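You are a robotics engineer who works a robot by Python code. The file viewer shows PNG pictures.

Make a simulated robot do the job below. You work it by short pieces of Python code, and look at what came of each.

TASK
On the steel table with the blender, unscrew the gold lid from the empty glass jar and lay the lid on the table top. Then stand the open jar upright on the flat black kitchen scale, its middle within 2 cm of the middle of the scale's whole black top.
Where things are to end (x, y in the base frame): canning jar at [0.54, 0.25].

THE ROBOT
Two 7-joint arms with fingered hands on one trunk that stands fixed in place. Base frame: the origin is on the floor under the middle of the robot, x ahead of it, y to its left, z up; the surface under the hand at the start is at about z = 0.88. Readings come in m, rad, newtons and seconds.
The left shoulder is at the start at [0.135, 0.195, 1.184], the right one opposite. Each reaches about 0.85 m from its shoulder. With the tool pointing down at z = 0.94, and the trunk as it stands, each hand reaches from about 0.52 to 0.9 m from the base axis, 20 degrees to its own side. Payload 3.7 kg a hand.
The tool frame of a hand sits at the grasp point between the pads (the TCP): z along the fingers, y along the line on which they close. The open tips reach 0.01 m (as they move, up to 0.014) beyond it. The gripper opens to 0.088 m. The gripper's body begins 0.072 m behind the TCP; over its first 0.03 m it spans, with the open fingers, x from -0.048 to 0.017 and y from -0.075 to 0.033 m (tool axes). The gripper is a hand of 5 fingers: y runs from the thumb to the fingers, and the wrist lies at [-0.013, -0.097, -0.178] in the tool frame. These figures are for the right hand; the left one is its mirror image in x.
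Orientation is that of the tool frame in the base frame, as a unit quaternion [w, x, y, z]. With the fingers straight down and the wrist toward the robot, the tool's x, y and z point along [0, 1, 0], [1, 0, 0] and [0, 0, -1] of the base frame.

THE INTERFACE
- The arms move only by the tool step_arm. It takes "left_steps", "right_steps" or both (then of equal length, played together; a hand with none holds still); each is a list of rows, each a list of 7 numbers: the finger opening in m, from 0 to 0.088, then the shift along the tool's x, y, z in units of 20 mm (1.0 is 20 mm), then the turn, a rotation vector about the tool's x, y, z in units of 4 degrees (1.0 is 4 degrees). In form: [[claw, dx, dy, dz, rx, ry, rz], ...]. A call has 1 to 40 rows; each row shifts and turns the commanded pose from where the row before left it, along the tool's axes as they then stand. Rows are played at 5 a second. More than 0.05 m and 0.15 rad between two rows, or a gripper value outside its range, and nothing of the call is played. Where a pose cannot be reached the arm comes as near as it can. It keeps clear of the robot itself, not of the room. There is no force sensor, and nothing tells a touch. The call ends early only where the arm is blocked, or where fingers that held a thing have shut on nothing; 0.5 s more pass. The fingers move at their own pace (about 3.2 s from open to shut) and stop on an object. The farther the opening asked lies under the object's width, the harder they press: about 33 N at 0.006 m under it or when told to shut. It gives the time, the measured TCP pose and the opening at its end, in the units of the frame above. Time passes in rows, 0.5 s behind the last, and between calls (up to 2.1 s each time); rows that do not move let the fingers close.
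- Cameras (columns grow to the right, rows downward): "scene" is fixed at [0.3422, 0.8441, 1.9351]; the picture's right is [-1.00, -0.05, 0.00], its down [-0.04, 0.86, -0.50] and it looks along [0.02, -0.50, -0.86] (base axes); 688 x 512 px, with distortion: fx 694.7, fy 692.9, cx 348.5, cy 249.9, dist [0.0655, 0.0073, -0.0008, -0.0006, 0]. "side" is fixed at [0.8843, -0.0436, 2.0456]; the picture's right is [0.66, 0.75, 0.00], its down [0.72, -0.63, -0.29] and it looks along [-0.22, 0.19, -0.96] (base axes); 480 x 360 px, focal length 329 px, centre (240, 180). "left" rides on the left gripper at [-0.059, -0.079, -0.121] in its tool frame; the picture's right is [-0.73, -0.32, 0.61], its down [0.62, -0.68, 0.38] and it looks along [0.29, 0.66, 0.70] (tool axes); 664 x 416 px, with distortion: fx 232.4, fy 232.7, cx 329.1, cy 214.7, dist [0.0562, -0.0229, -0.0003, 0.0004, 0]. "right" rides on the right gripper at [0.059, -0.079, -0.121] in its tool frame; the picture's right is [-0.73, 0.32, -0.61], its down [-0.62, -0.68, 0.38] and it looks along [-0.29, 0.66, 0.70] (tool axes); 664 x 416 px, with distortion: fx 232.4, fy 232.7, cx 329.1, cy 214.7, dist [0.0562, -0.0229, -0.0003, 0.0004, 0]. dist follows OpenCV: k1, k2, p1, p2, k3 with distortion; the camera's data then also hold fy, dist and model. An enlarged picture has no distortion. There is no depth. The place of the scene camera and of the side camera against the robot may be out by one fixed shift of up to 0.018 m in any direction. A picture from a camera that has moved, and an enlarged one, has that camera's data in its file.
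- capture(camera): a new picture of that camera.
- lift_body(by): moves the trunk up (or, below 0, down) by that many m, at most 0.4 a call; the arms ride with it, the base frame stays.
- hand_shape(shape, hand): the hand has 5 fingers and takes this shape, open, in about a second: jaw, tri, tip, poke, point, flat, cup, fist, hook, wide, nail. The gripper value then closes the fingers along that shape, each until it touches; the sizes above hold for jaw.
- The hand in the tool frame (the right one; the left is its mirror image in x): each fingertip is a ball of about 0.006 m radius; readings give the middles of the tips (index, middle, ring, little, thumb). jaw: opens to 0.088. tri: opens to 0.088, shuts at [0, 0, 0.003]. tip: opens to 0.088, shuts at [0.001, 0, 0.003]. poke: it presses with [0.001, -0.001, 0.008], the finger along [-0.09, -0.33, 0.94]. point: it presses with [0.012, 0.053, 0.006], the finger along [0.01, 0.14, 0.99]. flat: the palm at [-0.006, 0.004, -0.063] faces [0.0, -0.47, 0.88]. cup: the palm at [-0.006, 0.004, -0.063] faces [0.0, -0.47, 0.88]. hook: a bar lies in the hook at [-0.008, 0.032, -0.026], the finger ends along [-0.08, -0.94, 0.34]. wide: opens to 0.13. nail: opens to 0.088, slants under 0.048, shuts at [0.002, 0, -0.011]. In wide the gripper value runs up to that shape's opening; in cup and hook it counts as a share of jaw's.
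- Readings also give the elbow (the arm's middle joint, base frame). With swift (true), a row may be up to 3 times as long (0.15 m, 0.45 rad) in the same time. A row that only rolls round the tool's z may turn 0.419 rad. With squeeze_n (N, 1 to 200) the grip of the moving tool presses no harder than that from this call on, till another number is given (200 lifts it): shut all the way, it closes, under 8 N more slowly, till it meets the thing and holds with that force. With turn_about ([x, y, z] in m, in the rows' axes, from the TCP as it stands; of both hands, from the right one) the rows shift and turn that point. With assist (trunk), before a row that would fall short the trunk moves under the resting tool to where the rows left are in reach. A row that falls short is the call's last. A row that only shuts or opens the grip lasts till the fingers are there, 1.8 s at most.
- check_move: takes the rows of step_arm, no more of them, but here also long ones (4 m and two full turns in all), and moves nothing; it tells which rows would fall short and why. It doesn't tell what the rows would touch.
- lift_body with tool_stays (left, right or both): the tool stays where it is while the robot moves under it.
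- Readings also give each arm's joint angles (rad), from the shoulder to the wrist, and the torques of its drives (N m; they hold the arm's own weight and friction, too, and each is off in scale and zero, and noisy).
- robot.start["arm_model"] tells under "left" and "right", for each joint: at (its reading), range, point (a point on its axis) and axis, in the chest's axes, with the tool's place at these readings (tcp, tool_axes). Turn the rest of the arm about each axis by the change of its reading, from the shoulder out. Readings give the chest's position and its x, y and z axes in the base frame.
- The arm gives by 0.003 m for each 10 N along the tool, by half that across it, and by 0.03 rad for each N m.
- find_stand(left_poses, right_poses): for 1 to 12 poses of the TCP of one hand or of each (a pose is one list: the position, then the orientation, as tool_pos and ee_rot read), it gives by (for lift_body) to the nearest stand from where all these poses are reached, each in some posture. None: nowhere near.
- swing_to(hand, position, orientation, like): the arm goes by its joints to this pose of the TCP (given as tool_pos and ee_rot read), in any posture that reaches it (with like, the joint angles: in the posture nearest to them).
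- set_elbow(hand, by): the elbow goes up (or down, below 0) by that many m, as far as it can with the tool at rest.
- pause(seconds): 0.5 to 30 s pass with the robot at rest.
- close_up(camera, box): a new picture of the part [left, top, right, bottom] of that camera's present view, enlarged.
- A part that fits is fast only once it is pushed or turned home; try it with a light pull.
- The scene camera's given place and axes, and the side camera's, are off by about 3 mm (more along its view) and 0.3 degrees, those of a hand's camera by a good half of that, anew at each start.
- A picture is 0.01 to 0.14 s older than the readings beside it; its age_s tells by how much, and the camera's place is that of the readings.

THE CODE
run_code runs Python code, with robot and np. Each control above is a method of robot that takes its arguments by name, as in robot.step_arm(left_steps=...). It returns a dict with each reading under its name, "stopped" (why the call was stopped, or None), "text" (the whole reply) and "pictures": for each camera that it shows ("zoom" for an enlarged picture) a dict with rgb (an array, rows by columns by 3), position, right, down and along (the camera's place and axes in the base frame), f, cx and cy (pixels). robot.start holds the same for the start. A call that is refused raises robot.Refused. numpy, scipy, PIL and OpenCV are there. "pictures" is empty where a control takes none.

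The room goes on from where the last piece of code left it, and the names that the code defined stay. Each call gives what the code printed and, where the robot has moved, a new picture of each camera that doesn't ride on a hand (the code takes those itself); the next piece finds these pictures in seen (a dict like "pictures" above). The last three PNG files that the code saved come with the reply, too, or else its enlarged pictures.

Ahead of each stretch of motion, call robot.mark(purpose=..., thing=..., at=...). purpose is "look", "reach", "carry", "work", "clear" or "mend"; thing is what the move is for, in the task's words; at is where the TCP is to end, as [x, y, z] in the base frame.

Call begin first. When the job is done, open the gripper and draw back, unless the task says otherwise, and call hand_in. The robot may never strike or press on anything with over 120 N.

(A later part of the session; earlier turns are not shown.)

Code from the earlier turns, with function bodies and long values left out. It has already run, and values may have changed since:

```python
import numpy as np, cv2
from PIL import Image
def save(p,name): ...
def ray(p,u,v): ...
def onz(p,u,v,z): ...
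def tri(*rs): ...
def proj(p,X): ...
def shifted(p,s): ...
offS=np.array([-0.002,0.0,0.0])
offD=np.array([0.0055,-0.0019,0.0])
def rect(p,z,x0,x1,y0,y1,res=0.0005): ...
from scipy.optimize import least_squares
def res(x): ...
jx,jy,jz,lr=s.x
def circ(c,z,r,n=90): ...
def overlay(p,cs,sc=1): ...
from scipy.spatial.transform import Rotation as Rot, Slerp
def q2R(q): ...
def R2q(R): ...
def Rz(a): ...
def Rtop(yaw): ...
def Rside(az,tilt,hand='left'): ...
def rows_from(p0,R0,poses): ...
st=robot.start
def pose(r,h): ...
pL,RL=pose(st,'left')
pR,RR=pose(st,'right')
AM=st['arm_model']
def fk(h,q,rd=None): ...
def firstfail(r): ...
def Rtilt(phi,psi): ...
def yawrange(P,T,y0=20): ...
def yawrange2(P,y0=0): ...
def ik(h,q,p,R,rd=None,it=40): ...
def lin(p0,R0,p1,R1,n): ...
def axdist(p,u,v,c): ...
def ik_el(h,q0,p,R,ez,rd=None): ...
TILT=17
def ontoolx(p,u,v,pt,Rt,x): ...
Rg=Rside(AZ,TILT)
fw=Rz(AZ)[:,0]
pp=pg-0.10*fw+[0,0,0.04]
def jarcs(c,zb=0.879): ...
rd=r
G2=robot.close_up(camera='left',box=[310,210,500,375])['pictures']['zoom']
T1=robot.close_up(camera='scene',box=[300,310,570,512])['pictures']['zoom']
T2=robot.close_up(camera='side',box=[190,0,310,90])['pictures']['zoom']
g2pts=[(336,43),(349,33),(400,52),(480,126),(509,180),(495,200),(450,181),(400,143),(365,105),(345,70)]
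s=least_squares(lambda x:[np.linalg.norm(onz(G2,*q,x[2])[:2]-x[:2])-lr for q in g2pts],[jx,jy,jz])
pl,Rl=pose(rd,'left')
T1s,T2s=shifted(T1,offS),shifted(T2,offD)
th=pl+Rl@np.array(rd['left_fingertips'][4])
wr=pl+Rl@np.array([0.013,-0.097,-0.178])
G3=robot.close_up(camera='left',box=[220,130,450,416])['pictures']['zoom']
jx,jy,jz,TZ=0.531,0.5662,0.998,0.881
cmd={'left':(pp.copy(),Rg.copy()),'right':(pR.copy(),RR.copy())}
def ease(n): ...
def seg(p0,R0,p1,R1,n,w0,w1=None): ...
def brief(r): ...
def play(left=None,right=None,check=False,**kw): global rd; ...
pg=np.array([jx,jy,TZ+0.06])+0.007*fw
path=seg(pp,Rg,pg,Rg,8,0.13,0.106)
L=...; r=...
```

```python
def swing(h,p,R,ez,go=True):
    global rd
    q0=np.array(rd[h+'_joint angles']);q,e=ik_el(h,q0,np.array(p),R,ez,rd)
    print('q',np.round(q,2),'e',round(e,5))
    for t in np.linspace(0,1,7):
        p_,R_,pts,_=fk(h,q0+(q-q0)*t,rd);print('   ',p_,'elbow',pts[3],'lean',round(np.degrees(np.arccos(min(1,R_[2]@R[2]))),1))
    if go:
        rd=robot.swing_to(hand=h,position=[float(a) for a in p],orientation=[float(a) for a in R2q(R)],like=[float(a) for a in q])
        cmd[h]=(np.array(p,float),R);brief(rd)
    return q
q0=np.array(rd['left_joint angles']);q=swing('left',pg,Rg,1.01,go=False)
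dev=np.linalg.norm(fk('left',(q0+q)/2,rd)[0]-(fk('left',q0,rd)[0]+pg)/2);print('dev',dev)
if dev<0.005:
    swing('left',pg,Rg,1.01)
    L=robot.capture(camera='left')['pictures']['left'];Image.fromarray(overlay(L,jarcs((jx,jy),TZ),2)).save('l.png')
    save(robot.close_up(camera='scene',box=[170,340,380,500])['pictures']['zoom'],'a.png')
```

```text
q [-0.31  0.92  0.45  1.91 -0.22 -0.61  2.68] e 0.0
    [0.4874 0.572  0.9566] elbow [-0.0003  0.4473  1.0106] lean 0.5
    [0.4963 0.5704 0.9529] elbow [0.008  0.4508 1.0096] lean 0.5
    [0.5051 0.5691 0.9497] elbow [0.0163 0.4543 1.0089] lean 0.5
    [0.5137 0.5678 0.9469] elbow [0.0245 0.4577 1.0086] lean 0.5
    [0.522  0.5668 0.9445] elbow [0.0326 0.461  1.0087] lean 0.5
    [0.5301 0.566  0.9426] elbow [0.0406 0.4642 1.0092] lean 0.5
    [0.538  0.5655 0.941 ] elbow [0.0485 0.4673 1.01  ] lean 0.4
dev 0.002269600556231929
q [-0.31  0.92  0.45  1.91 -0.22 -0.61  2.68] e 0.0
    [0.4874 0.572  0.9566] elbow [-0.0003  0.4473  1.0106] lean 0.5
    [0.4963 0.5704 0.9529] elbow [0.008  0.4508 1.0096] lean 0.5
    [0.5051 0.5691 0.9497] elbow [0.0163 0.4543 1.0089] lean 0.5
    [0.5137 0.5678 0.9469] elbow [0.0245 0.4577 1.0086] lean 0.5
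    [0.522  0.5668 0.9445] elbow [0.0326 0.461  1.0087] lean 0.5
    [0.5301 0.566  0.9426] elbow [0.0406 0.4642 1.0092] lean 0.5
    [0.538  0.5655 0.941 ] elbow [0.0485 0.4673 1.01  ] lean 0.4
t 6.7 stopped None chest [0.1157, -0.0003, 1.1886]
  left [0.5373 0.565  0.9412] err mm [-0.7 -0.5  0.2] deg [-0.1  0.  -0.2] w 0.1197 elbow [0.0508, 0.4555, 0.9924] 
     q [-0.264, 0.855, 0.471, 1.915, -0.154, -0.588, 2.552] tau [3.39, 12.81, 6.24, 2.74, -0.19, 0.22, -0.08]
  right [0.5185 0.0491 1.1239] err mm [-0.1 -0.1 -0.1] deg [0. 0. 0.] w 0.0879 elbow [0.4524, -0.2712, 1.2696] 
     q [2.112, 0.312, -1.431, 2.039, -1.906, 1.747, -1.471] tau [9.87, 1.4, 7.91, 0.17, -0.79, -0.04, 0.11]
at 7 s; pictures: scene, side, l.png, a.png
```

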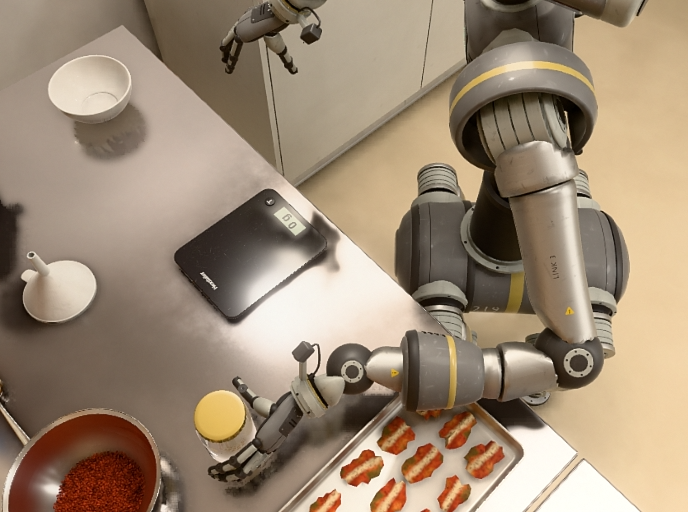

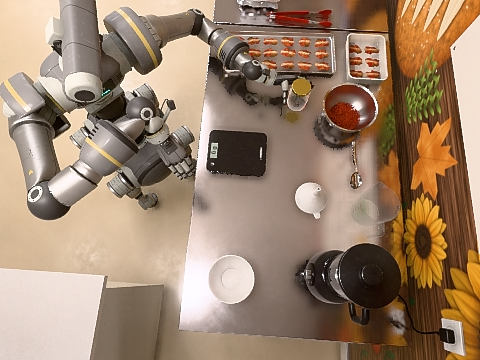

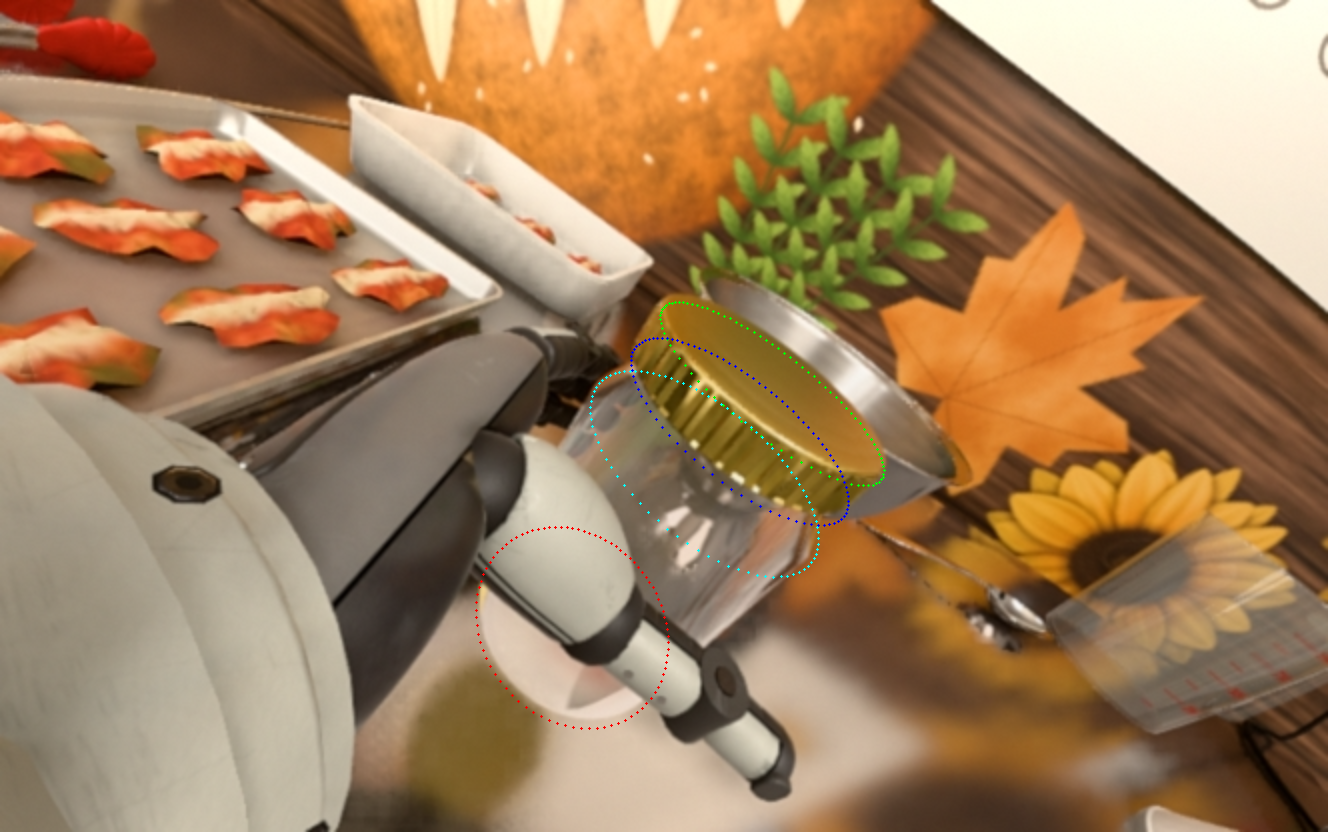

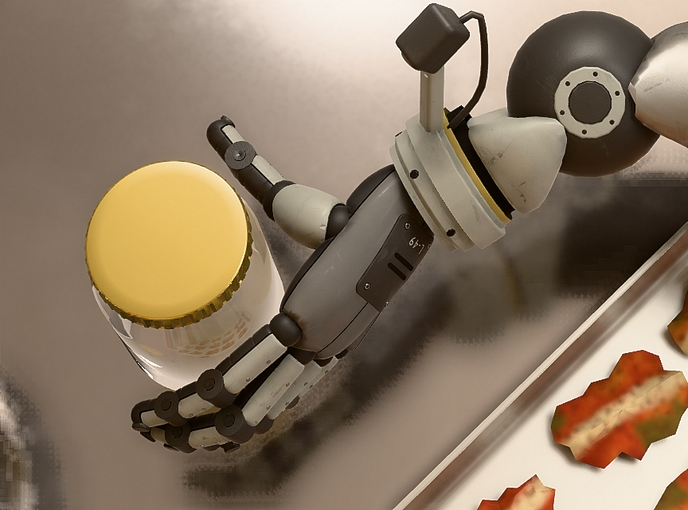

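```python
robot.mark(purpose='reach',thing='glass jar',at=[float(a) for a in pg])
WL=0.05
r=play(left=[(pg,Rg,WL)])
print(r['left_fingertips'])
L=robot.capture(camera='left')['pictures']['left'];Image.fromarray(overlay(L,jarcs((jx,jy),TZ),2)).save('l.png')
save(robot.close_up(camera='scene',box=[170,340,380,500])['pictures']['zoom'],'a.png')
Image.fromarray(overlay(robot.close_up(camera='side',box=[250,55,335,125])['pictures']['zoom'],[],2)).save('b.png')
```

```text
t 8.6 stopped None chest [0.1158, -0.0003, 1.1885]
  left [0.5372 0.5652 0.9415] err mm [-0.8 -0.3  0.5] deg [-0.   0.  -0.1] w 0.0717 elbow [0.0487, 0.4569, 0.9939] 
     q [-0.264, 0.855, 0.473, 1.915, -0.155, -0.586, 2.55] tau [3.74, 10.46, 5.56, 2.55, -0.21, 0.36, -0.05]
  right [0.5186 0.0492 1.1238] err mm [ 0.   0.  -0.2] deg [0. 0. 0.] w 0.0879 elbow [0.4524, -0.2712, 1.2696] 
     q [2.112, 0.312, -1.431, 2.039, -1.906, 1.747, -1.471] tau [9.71, 2.33, 7.27, -0.01, -0.8, -0.15, 0.07]
[[-0.0057, 0.0405, 0.0029], [0.0091, 0.0401, 0.0032], [0.0241, 0.041, -0.0008], [0.036, 0.0365, -0.0112], [-0.0018, -0.0413, 0.0026]]
at 9 s; pictures: scene, side, l.png, a.png, b.png
```

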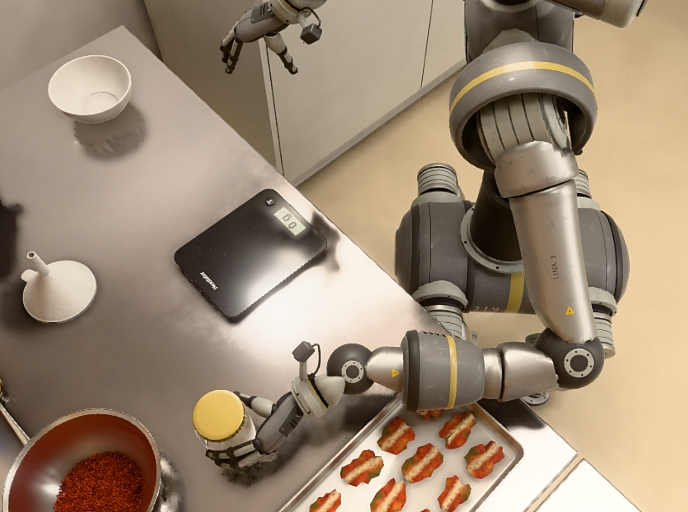

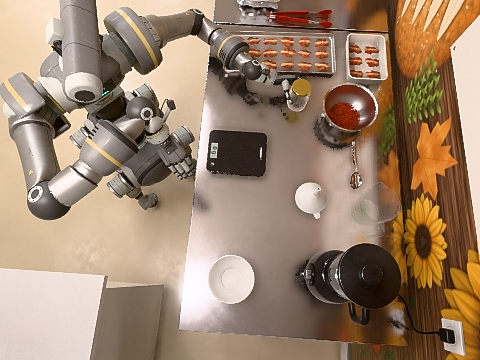

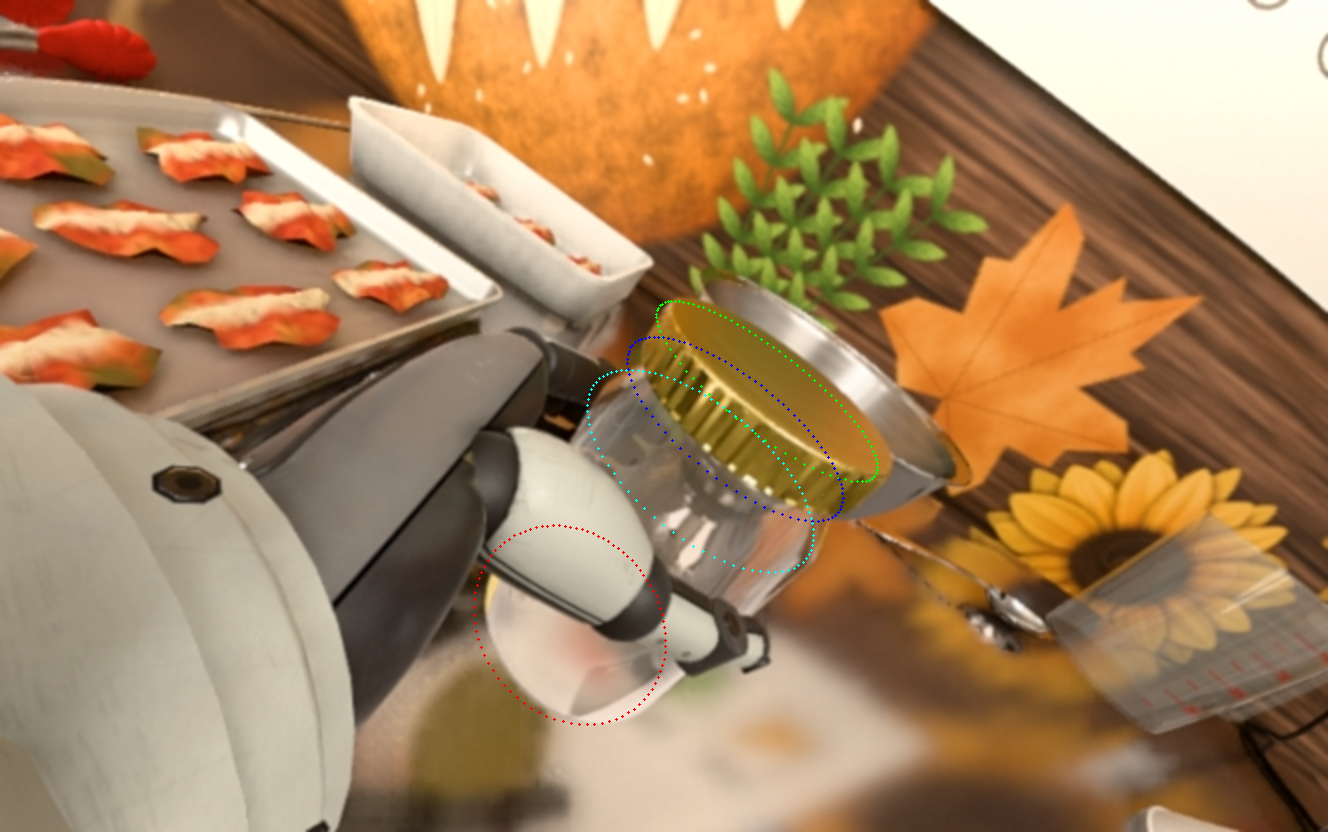

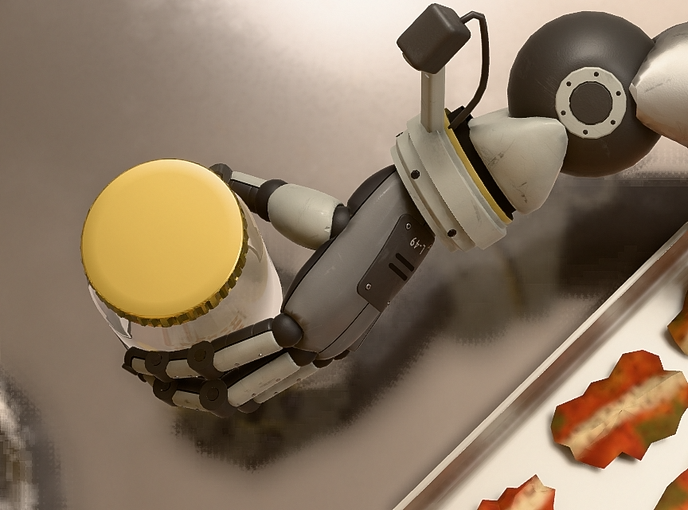

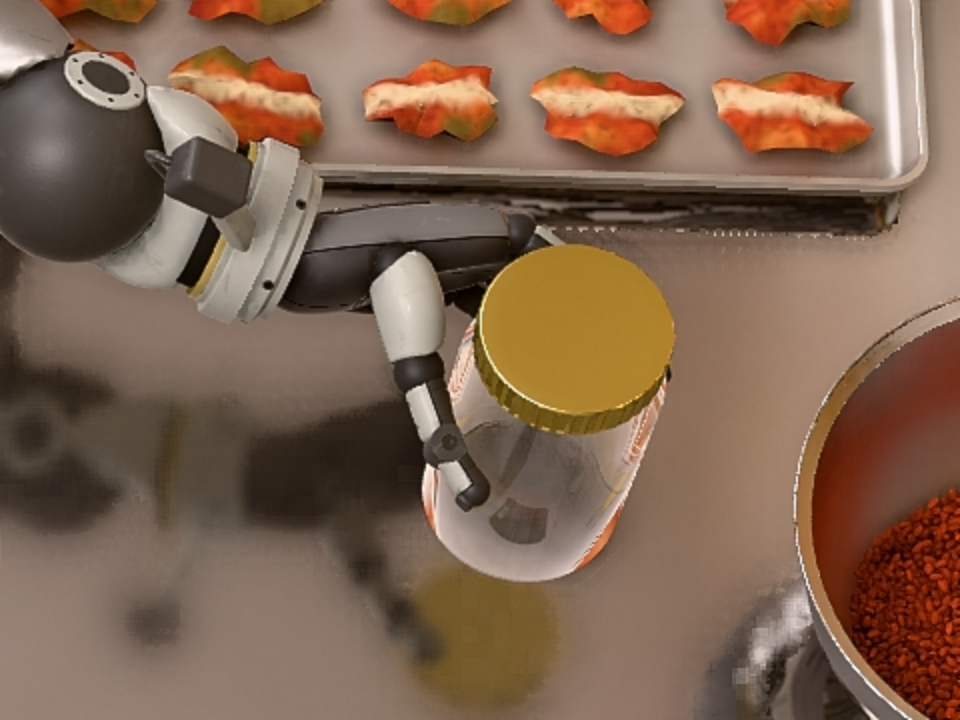

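```python
jar_t=Rg.T@(np.array([0.5342,0.5656,TZ])-pg)   # jar's base centre in left tool frame
print(jar_t)
def Lpose(c,zb,az):
    R=Rside(az,TILT);return np.array([c[0],c[1],zb])-R@jar_t,R
def clear_left(q):
    _,_,pts,ax=fk('left',q,rd);el,j5,wr=pts[3],pts[4],pts[5];u=(j5-wr)/np.linalg.norm(j5-wr)
    sph=[(el,0.05),(wr,0.038)]+[(wr+u*d,0.057) for d in (0.075,0.11,0.15)]+[(j5,0.045)]
    out=[]
    for c,r_ in sph:
        top=0.90
        s=(c[0]+c[1]-0.576)/np.sqrt(2)
        out.append((c[2]-top if s>0 else np.hypot(s,max(c[2]-top,0)))-r_)
    return round(min(out),3)
BR=(0.585,0.065)
for nm,c,zb in (('brace',BR,TZ),('scale',(0.5385,0.248),0.899)):
  for az in (-30,-45,-60,-75,-90):
    p,R=Lpose(c,zb,az)
    for ez in (0.87,1.0,1.03):
        q,e=ik_el('left',rd['left_joint angles'],p,R,ez,rd);print(nm,az,ez,np.round(q,2),round(e,4),fk('left',q,rd)[2][3],clear_left(q))
```

```text
[ 0.0585 -0.0003  0.014 ]
brace -30 0.87 [ 0.45  0.35 -0.74  2.18 -0.71 -1.25  2.36] 0.0 [0.2063 0.2885 0.87  ] 0.007
brace -30 1.0 [ 1.16  0.65 -1.53  2.18 -0.45 -1.66  2.98] 0.0 [0.3514 0.372  1.    ] 0.024
brace -30 1.03 [ 1.17  0.65 -1.55  2.18 -0.44 -1.67  2.99] 0.0001 [0.3535 0.3721 1.0026] 0.025
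brace -45 0.87 [ 0.35  0.38 -0.55  2.22 -0.4  -0.93  2.11] 0.0 [0.1779 0.3044 0.87  ] -0.006
brace -45 1.0 [ 1.04  0.8  -1.38  2.22 -0.45 -1.25  2.88] 0.0 [0.3105 0.4126 1.    ] 0.024
brace -45 1.03 [ 1.19  0.81 -1.56  2.22 -0.43 -1.3   2.99] 0.0 [0.3323 0.4152 1.0274] 0.031
brace -60 0.87 [ 0.31  0.38 -0.36  2.19  0.13 -0.72  1.64] 0.0 [0.167  0.3081 0.87  ] -0.027
brace -60 1.0 [ 0.89  0.9  -1.16  2.19 -0.36 -0.81  2.73] 0.0 [0.2744 0.4373 1.    ] 0.024
brace -60 1.03 [ 1.08  0.93 -1.38  2.19 -0.41 -0.86  2.89] 0.0 [0.2967 0.4441 1.03  ] 0.032
brace -75 0.87 [ 0.34  0.36 -0.21  2.1   0.76 -0.73  1.06] 0.0 [0.1777 0.3045 0.87  ] -0.042
brace -75 1.0 [ 0.81  0.93 -0.98  2.1  -0.03 -0.41  2.38] 0.0 [0.2573 0.4464 1.    ] 0.024
brace -75 1.03 [ 0.99  0.98 -1.21  2.1  -0.25 -0.43  2.69] 0.0 [0.2764 0.4562 1.03  ] 0.032
brace -90 0.87 [ 0.42  0.3  -0.1   1.95  1.19 -0.96  0.63] 0.0 [0.2055 0.2891 0.87  ] -0.057
brace -90 1.0 [ 0.82  0.91 -0.89  1.95  1.28 -0.24  1.06] 0.0 [0.2621 0.444  1.    ] 0.024
brace -90 1.03 [ 0.98  0.98 -1.11  1.95  1.11 -0.13  1.31] 0.0 [0.2779 0.4553 1.03  ] 0.032
scale -30 0.87 [-0.02  0.28  0.08  2.42 -0.1  -0.82  1.78] 0.0 [0.0655 0.2899 0.87  ] 0.004
scale -30 1.0 [ 0.12  1.03 -0.39  2.42 -0.46 -1.07  2.75] 0.0 [0.132  0.4745 1.    ] 0.032
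scale -30 1.03 [ 0.25  1.15 -0.57  2.42 -0.48 -1.13  2.89] 0.0 [0.154  0.4913 1.03  ] 0.045
scale -45 0.87 [-0.    0.28  0.27  2.35  0.53 -0.76  1.26] 0.0 [0.0696 0.2928 0.87  ] -0.012
scale -45 1.0 [-0.09  0.99 -0.06  2.35 -0.21 -0.62  2.5 ] 0.0 [0.0934 0.4714 1.    ] 0.033
scale -45 1.03 [-0.06  1.11 -0.15  2.35 -0.34 -0.65  2.71] 0.0 [0.1096 0.4909 1.03  ] 0.045
scale -60 0.87 [ 0.07  0.3   0.38  2.24  1.04 -0.89  0.84] 0.0 [0.0926 0.3047 0.87  ] -0.033
scale -60 1.0 [-0.12  0.97  0.09  2.24  0.56 -0.31  1.75] 0.0 [0.087  0.4704 1.    ] 0.033
scale -60 1.03 [-0.14  1.09  0.03  2.24  0.21 -0.26  2.17] 0.0 [0.098  0.4896 1.03  ] 0.045
scale -75 0.87 [-0.04  1.28 -0.09  2.08 -0.52  0.11  2.99] 0.001 [0.1315 0.5128 1.0804] 0.058
scale -75 1.0 [-0.04  1.28 -0.1   2.08 -0.52  0.11  2.99] 0.0004 [0.1318 0.5132 1.0815] 0.059
scale -75 1.03 [-0.04  1.29 -0.1   2.08 -0.52  0.11  2.99] 0.0002 [0.1319 0.5133 1.0817] 0.059
scale -90 0.87 [ 0.21  1.25 -0.24  1.9  -0.56  0.5   2.99] 0.0009 [0.1548 0.5078 1.0676] 0.055
scale -90 1.0 [ 0.21  1.25 -0.25  1.9  -0.56  0.5   2.99] 0.0003 [0.1551 0.5082 1.0687] 0.056
scale -90 1.03 [ 0.21  1.25 -0.25  1.9  -0.56  0.5   2.99] 0.0002 [0.1552 0.5083 1.069 ] 0.056
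at 9 s; pictures: none, as the robot has not moved
```

```python
from scipy.interpolate import PchipInterpolator
def carry_path(az_end,n=36,azmid=None):
    ts=[0,0.1,0.22,0.5,0.78,0.9,1.0]
    ys=[0.5656,0.562,0.52,0.31,0.095,0.067,BR[1]]
    xs=[0.5342,0.5342,0.536,0.556,0.583,BR[0],BR[0]]
    zs=[TZ,TZ+0.03,TZ+0.056,TZ+0.06,TZ+0.052,TZ+0.022,TZ+0.0005]
    az=azmid or [-6,-7,-14,-46,az_end+4,az_end,az_end]
    f=PchipInterpolator(ts,np.array([xs,ys,zs,az]).T)
    return [Lpose(v[:2],v[2],v[3])+(WL,) for v in f(np.arange(1,n+1)/n)]
rg0=[list(a) for a in AM['left']['range']]
AM['left']['range'][6][1]=2.58
for azs in ([-6,-7,-14,-46,-72,-76,-76],[-6,-9,-20,-55,-78,-80,-80]):
    q=np.array(rd['left_joint angles'])
    for i,(p,R,w) in enumerate(carry_path(-76,azmid=azs)):
        q,e=ik('left',q,p,R,rd)
        if i%4==3: print(i,p,np.round(q,2),fk('left',q,rd)[2][3],clear_left(q))
AM['left']['range'][6][1]=rg0[6][1]
# what min-norm predicts for the approach rows already played
q=np.array([-0.766,0.787,0.843,2.114,-0.152,-0.489,2.704])
for p,R,w in path[:4]: q,e=ik('left',q,p,R,rd)
print(np.round(q,3),fk('left',q,rd)[2][3])
```

```text
3 [0.538  0.5606 0.9739] [-0.33  0.92  0.55  1.98 -0.06 -0.63  2.54] [0.0452 0.4695 1.015 ] 0.05
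7 [0.5398 0.5183 0.9971] [-0.42  0.97  0.61  2.09  0.02 -0.61  2.51] [0.0392 0.4787 1.0349] 0.072
11 [0.5454 0.4457 0.9997] [-0.45  1.01  0.56  2.18  0.04 -0.54  2.49] [0.0426 0.4853 1.0459] 0.079
15 [0.5543 0.3524 1.0009] [-0.38  1.11  0.4   2.26  0.04 -0.48  2.5 ] [0.0704 0.4977 1.0574] 0.084
19 [0.564  0.261  1.0007] [-0.06  1.2   0.02  2.3   0.01 -0.47  2.52] [0.1221 0.5055 1.0606] 0.085
23 [0.5764 0.1616 0.9982] [ 0.45  1.1  -0.48  2.28  0.16 -0.51  2.29] [0.1872 0.4848 1.0253] 0.067
27 [0.5844 0.0923 0.9931] [ 0.69  0.97 -0.71  2.22  0.27 -0.52  2.13] [0.2352 0.4577 1.0025] 0.052
31 [0.5861 0.0641 0.9658] [ 0.72  0.9  -0.8   2.14  0.27 -0.45  2.06] [0.2475 0.4414 0.9874] 0.031
35 [0.5862 0.0614 0.9415] [ 0.68  0.86 -0.8   2.09  0.22 -0.4   2.05] [0.2414 0.4338 0.975 ] 0.012
3 [0.538  0.5605 0.9739] [-0.37  0.94  0.57  1.97 -0.04 -0.57  2.53] [0.0427 0.4729 1.0222] 0.054
7 [0.5397 0.5179 0.9971] [-0.52  1.01  0.67  2.04  0.09 -0.45  2.5 ] [0.0351 0.4871 1.0554] 0.081
11 [0.5451 0.4452 0.9997] [-0.59  1.08  0.66  2.1   0.13 -0.32  2.47] [0.0424 0.4975 1.0758] 0.089
15 [0.5539 0.3519 1.0009] [-0.51  1.2   0.51  2.17  0.12 -0.24  2.48] [0.0758 0.5102 1.0898] 0.093
19 [0.5635 0.2607 1.0007] [-0.1   1.31  0.04  2.21  0.06 -0.24  2.53] [0.1303 0.5165 1.0926] 0.093
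23 [0.576  0.1614 0.9982] [ 0.58  1.2  -0.62  2.21  0.3  -0.31  2.23] [0.1977 0.4987 1.0589] 0.083
27 [0.584  0.0921 0.9931] [ 0.82  1.05 -0.85  2.16  0.39 -0.37  2.08] [0.2465 0.4713 1.0319] 0.068
31 [0.5859 0.064  0.9658] [ 0.82  0.95 -0.9   2.1   0.35 -0.35  2.04] [0.2581 0.4515 1.0078] 0.042
35 [0.5859 0.0613 0.9415] [ 0.77  0.91 -0.9   2.05  0.31 -0.31  2.03] [0.2532 0.4441 0.9943] 0.022
[-0.579  0.888  0.67   2.029 -0.202 -0.569  2.735] [0.0004 0.4647 1.0389]
at 9 s; pictures: none, as the robot has not moved
```

```python
N=40
Lp=carry_path(-80,n=N,azmid=[-6,-9,-20,-55,-78,-80,-80])
def trap(n,k=3):
    v=np.ones(n);r_=np.arange(1,k+1)/(k+1);v[:k]=r_;v[-k:]=r_[::-1];return np.cumsum(v)/v.sum()
def right_path(Y0):
    f=PchipInterpolator([0,0.55,0.8,1.0],np.array([pR,[0.555,0.057,1.12],[0.58,0.064,1.098],[BR[0],BR[1],1.045]]))
    return [(f((i+1)/N),Rtop(Y0*t),0.088) for i,t in enumerate(trap(N))]
for Y0 in (-280,-290,-300):
    Rp=right_path(Y0)
    print(Y0,play(left=Lp,right=Rp,check=True)['text'].split('fingertips')[0])
    Rq=Rp[3::4]+[(np.array([BR[0],BR[1],0.997]),Rtop(y),0.088) for y in np.linspace(Y0,75,30)]
    Lq=Lp[3::4]+[Lp[-1]]*30
    print('   twist',play(left=Lq,right=Rq,check=True)['text'].split('fingertips')[0])
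print(np.abs(np.array(rows_from(*cmd['left'],Lp))).max(0),np.abs(np.array(rows_from(*cmd['right'],Rp))).max(0))
```

```text
-280 every row is in reach
left 
   twist right hand would fall short: row 40 (row 40: joint 7 at its end (1 is at the shoulder); short by 0.002 m and 0.122 rad; another posture of the arm reaches the last pose; with assist the robot looks for a place from which the rows are in reach)
left 
-290 every row is in reach
left 
   twist right hand would fall short: row 40 (row 40: joint 7 at its end (1 is at the shoulder); short by 0.001 m and 0.122 rad; another posture of the arm reaches the last pose; with assist the robot looks for a place from which the rows are in reach)
left 
-300 every row is in reach
left 
   twist right hand would fall short: row 40 (row 40: joint 7 at its end (1 is at the shoulder); short by 0.0 m and 0.122 rad; another posture of the arm reaches the last pose; with assist the robot looks for a place from which the rows are in reach)
left 
[0.05   0.3951 0.7903 1.053  0.8168 0.     0.2497] [0.088  0.1092 0.1424 0.4244 0.0405 0.0007 2.027 ]
at 9 s; pictures: scene, side
```

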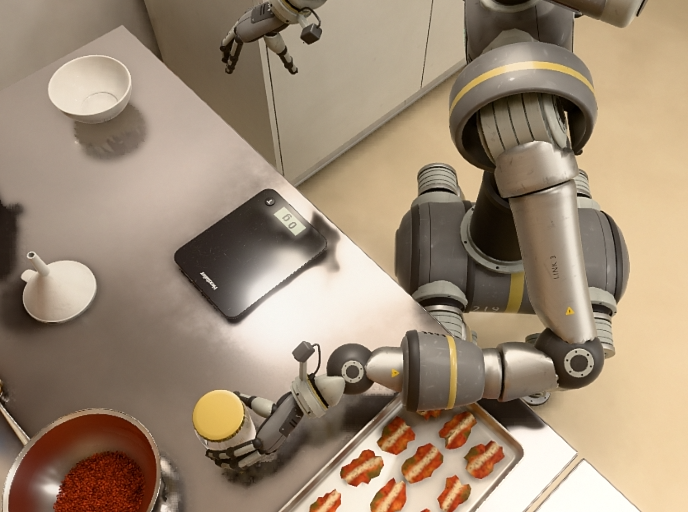

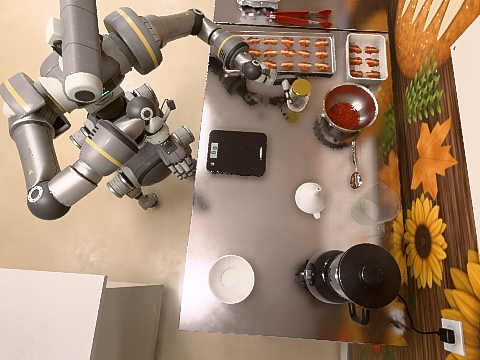

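```python
Y0=-295
Rp=right_path(Y0)
Lgrip=L
robot.mark(purpose='carry',thing='glass jar',at=[float(a) for a in Lp[-1][0]])
r=play(left=Lp[:36],right=Rp[:36])
print(r['left_fingertips'],clear_left(r['left_joint angles']))
L=robot.capture(camera='left')['pictures']['left']
Image.fromarray(np.vstack([Lgrip['rgb'],L['rgb']]).astype(np.uint8)).save('l.png')
Rr=robot.capture(camera='right')['pictures']['right'];Image.fromarray(overlay(Rr,jarcs(BR,TZ+0.022),2)).save('r.png')
```

```text
t 16.3 stopped None chest [0.1164, 0.0002, 1.19]
  left [0.5855 0.0637 0.9633] err mm [-0.4  0.4  0.3] deg [-0.1  0.1  0. ] w 0.0701 elbow [0.2595, 0.455, 1.0091] 
     q [0.817, 0.949, -0.915, 2.093, 0.319, -0.339, 2.065] tau [11.93, 5.21, 6.31, 3.15, -0.14, 0.8, -0.04]
  right [0.5852 0.0638 1.0789] err mm [ 1.7 -0.9  2.2] deg [0.1 0.1 0.1] w 0.0879 elbow [0.4129, -0.2632, 1.3608] 
     q [2.487, 0.276, -2.234, 1.613, -0.429, 0.635, 2.323] tau [10.32, 2.56, 5.95, -1.56, -0.25, -0.67, 0.02]
[[-0.0046, 0.0383, 0.0037], [0.0088, 0.0392, 0.0027], [0.023, 0.0394, 0.0005], [0.0361, 0.036, -0.0115], [0.0003, -0.0432, 0.0031]] 0.04
at 16 s; pictures: scene, side, l.png, r.png
```

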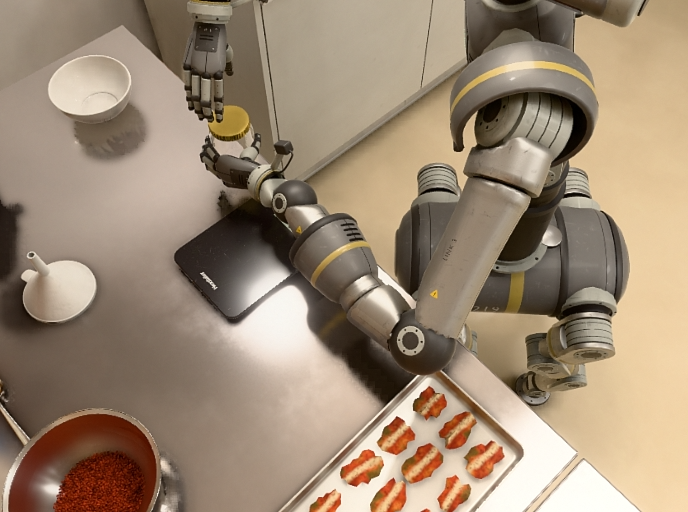

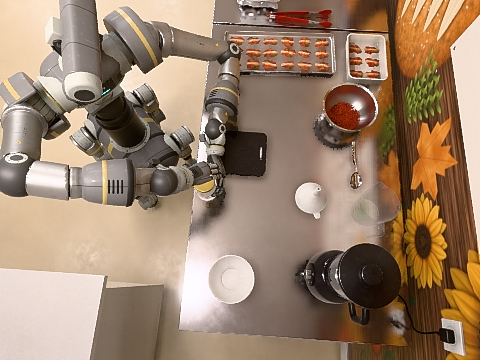

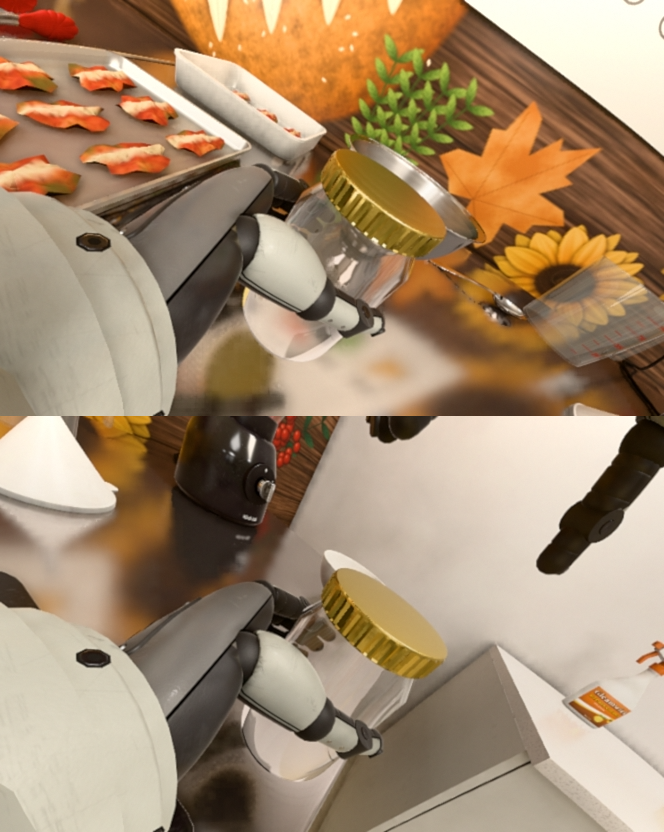

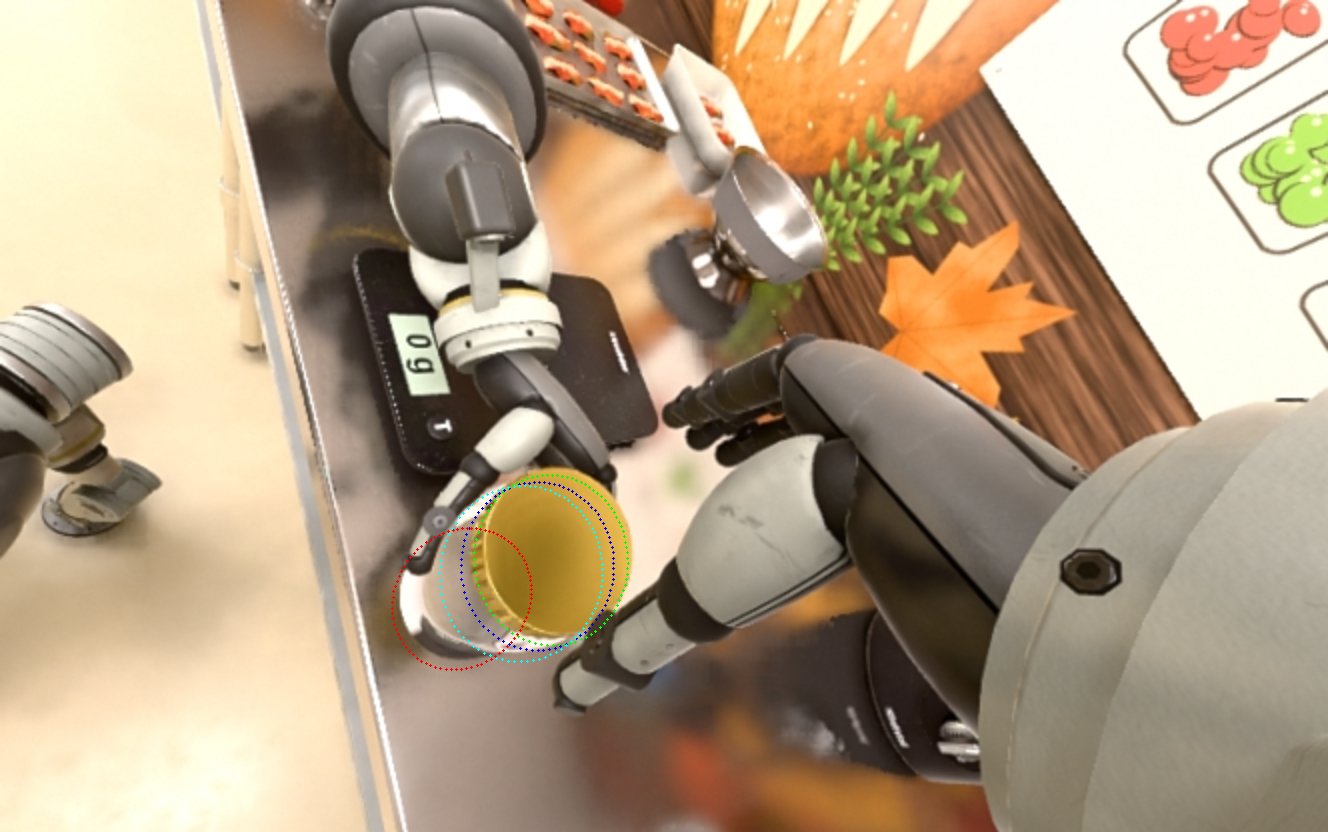

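```python
r=play(left=Lp[36:],right=Rp[36:])
print(r['left_fingertips'],r['right_fingertips'],clear_left(r['left_joint angles']))
def zoom_at(cam,X,half,base=None):
    p=robot.capture(camera=cam)['pictures'][cam];h,w=p['rgb'].shape[:2]
    u=proj(p,X)[0];a=w/h
    box=[max(0,u[0]-half*a),max(0,u[1]-half),min(w,u[0]+half*a),min(h,u[1]+half)]
    return robot.close_up(camera=cam,box=[int(b) for b in box])['pictures']['zoom']
def tips(h): 
    p,R=pose(rd,h);return p+np.array(rd[h+'_fingertips'])@R.T
lidc=np.array([BR[0],BR[1],0.998])
ZR=zoom_at('right',lidc,100);ZL=zoom_at('left',lidc,125);ZS=shifted(zoom_at('scene',lidc,50),offS)
for p,n in ((ZR,'r'),(ZL,'l'),(ZS,'a')):
    Image.fromarray(overlay(p,jarcs(BR,TZ)+[(tips('right'),(255,0,255)),(tips('left'),(255,0,255))],2)).save(n+'.png')
```

```text
t 17.6 stopped None chest [0.1166, 0.0002, 1.1899]
  left [0.585  0.0621 0.9417] err mm [-0.9  0.8  0.2] deg [-0.1  0.1  0. ] w 0.0702 elbow [0.2503, 0.4441, 0.9987] 
     q [0.768, 0.918, -0.904, 2.054, 0.283, -0.307, 2.051] tau [12.12, 5.2, 6.2, 2.76, -0.11, 1.0, -0.09]
  right [0.5858 0.0645 1.0449] err mm [ 0.8 -0.5 -0.1] deg [ 0.   0.  -0.1] w 0.0879 elbow [0.395, -0.2256, 1.3952] 
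     q [2.616, 0.152, -2.45, 1.759, -0.384, 0.29, 2.641] tau [10.57, 3.62, 4.47, -2.21, -0.32, -0.65, 0.03]
[[-0.0043, 0.0391, 0.004], [0.0101, 0.0392, 0.0037], [0.023, 0.0394, 0.0005], [0.0365, 0.036, -0.0098], [0.0003, -0.0432, 0.0031]] [[0.0043, 0.0497, 0.0012], [-0.009, 0.0506, 0.0023], [-0.0227, 0.0498, -0.0002], [-0.0359, 0.0482, -0.0159], [0.0001, -0.0494, 0.0008]] 0.023
at 18 s; pictures: scene, side, r.png, l.png, a.png
```

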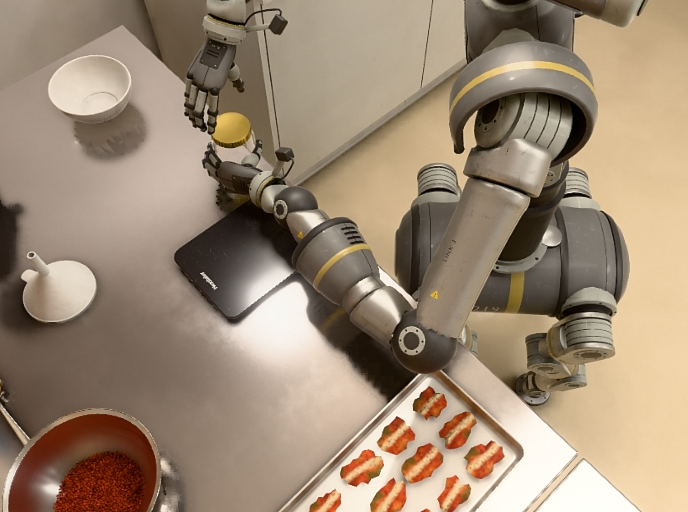

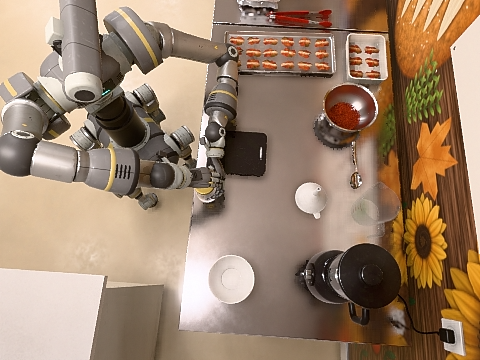

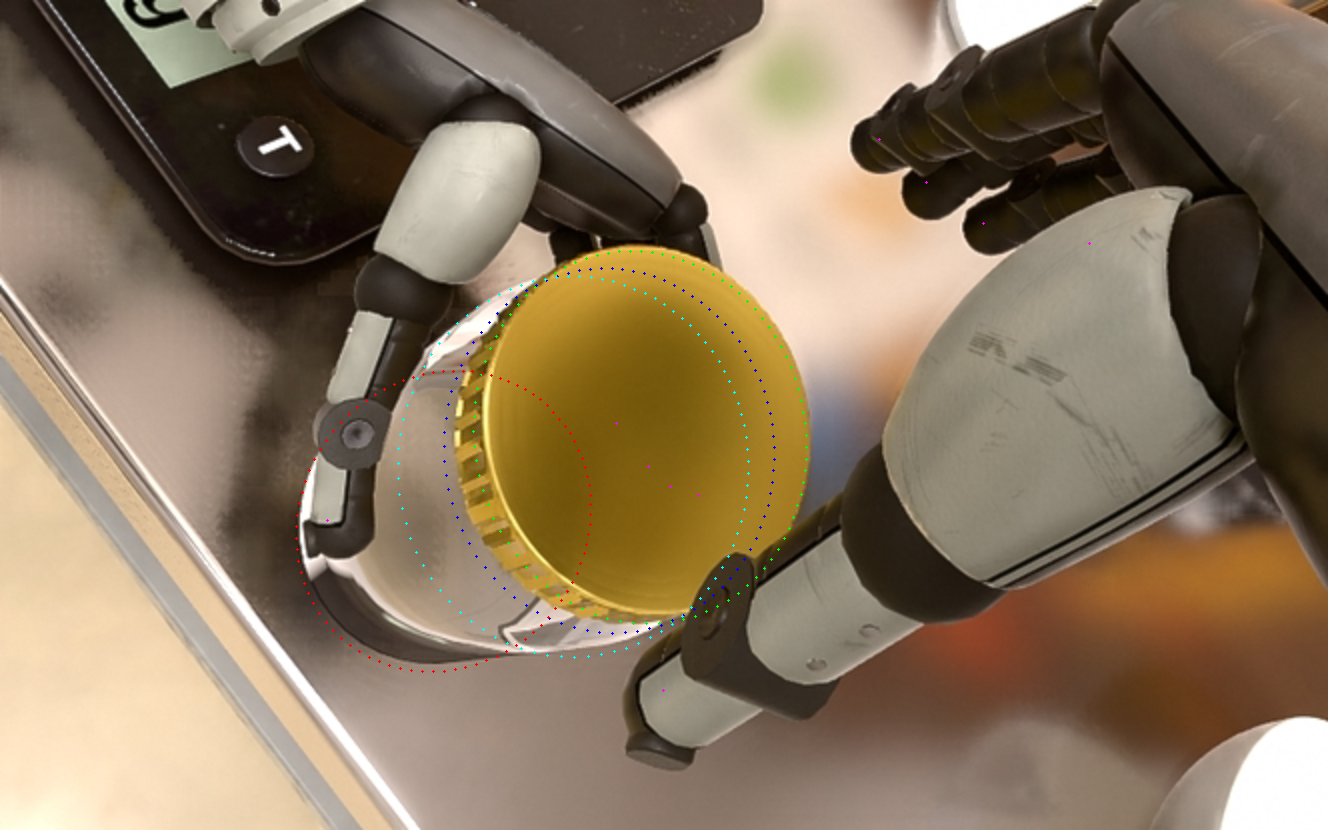

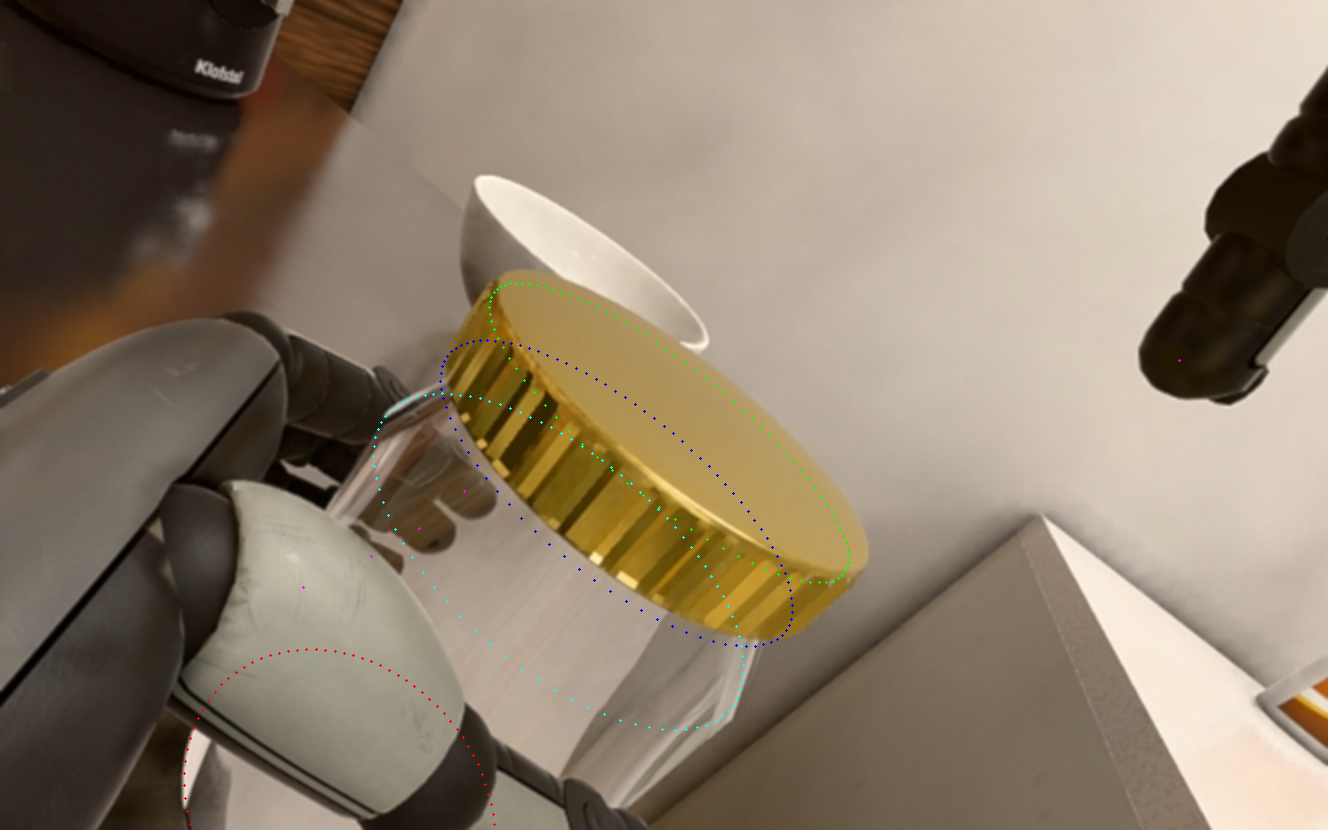

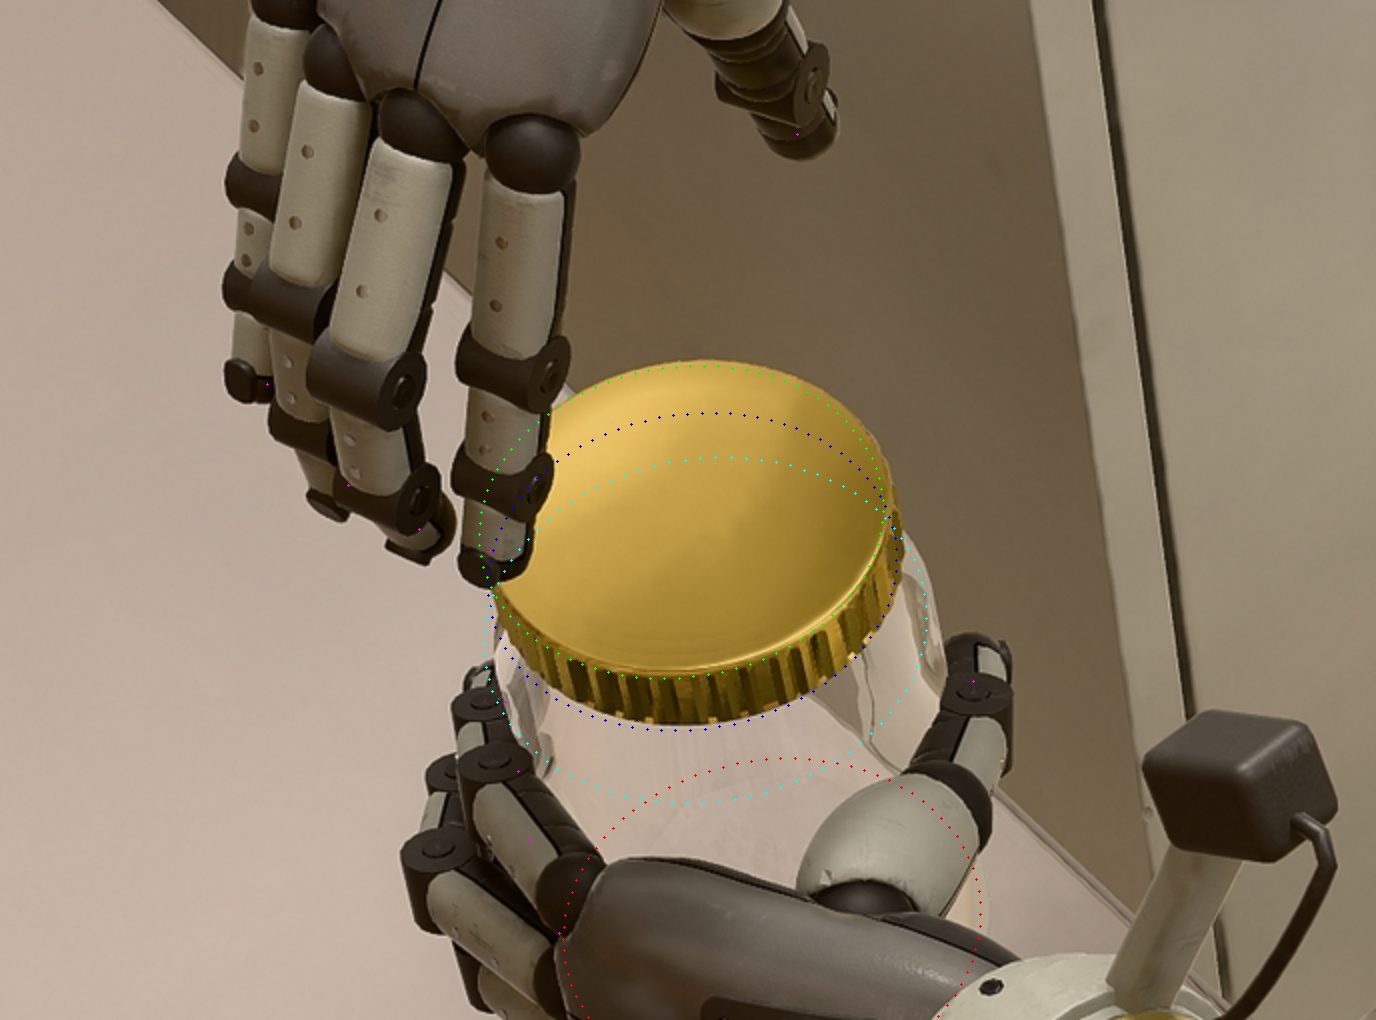

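```python
PL=np.array([0.5842,0.0657,0.9955])
robot.mark(purpose='reach',thing='gold lid',at=[float(a) for a in PL])
pl,Rl=cmd['left']
r=play(left=seg(pl,Rl,pl+[0,0,-0.001],Rl,5,WL),right=seg(*cmd['right'],PL,Rtop(Y0),5,0.088))
WR=0.05
r=play(right=[(PL,Rtop(Y0),WR)])
print(r['left_fingertips'],r['right_fingertips'])
def three(tag=None):
    ZR=robot.close_up(camera='right',box=[170,130,490,360])['pictures']['zoom']
    ZL=robot.close_up(camera='left',box=[220,90,560,380])['pictures']['zoom']
    ZS=shifted(robot.close_up(camera='scene',box=[165,85,300,185])['pictures']['zoom'],offS)
    for p,n in ((ZR,'r'),(ZL,'l'),(ZS,'a')):
        Image.fromarray(overlay(p,[],1.5)).save(n+'.png')
    return ZR,ZL,ZS
V0=three()
```

```text
t 19.1 stopped None chest [0.1161, 0.0001, 1.19]
  left [0.5861 0.0617 0.9416] err mm [0.2 0.4 1.1] deg [-0.1 -0.3  0.2] w 0.0702 elbow [0.2502, 0.4438, 0.9931] 
     q [0.763, 0.915, -0.902, 2.051, 0.279, -0.304, 2.049] tau [10.27, 5.79, 5.3, 2.03, -0.09, 0.4, -0.07]
  right [0.5848 0.0655 0.9963] err mm [ 0.6 -0.2  0.8] deg [0. 0. 0.] w 0.0879 elbow [0.4122, -0.216, 1.3692] 
     q [2.527, 0.119, -2.492, 1.768, -0.393, 0.183, 2.609] tau [10.42, 4.69, 4.3, -1.86, -0.4, -0.84, 0.03]
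t 20.4 stopped None chest [0.116, -0.0, 1.19]
  left [0.5862 0.0627 0.9415] err mm [0.3 1.4 1. ] deg [-0.  -0.   0.1] w 0.0702 elbow [0.2495, 0.4458, 0.9954] 
     q [0.764, 0.916, -0.902, 2.051, 0.279, -0.302, 2.049] tau [9.79, 5.9, 4.8, 2.93, 0.09, 0.46, -0.08]
  right [0.5838 0.0641 0.9954] err mm [-0.4 -1.6 -0.1] deg [ 0.   0.1 -0.1] w 0.0671 elbow [0.4097, -0.217, 1.3728] 
     q [2.531, 0.117, -2.494, 1.768, -0.391, 0.185, 2.613] tau [10.71, 2.97, 5.11, -2.61, -0.35, -1.11, 0.1]
[[-0.0049, 0.0393, 0.0041], [0.009, 0.0378, 0.004], [0.023, 0.0394, 0.0005], [0.0365, 0.036, -0.0098], [0.0003, -0.0432, 0.0031]] [[0.0045, 0.0399, 0.0039], [-0.0096, 0.0386, 0.0032], [-0.0228, 0.0356, -0.0002], [-0.036, 0.0345, -0.01], [0.0001, -0.036, 0.0023]]
at 20 s; pictures: scene, side, r.png, l.png, a.png
```

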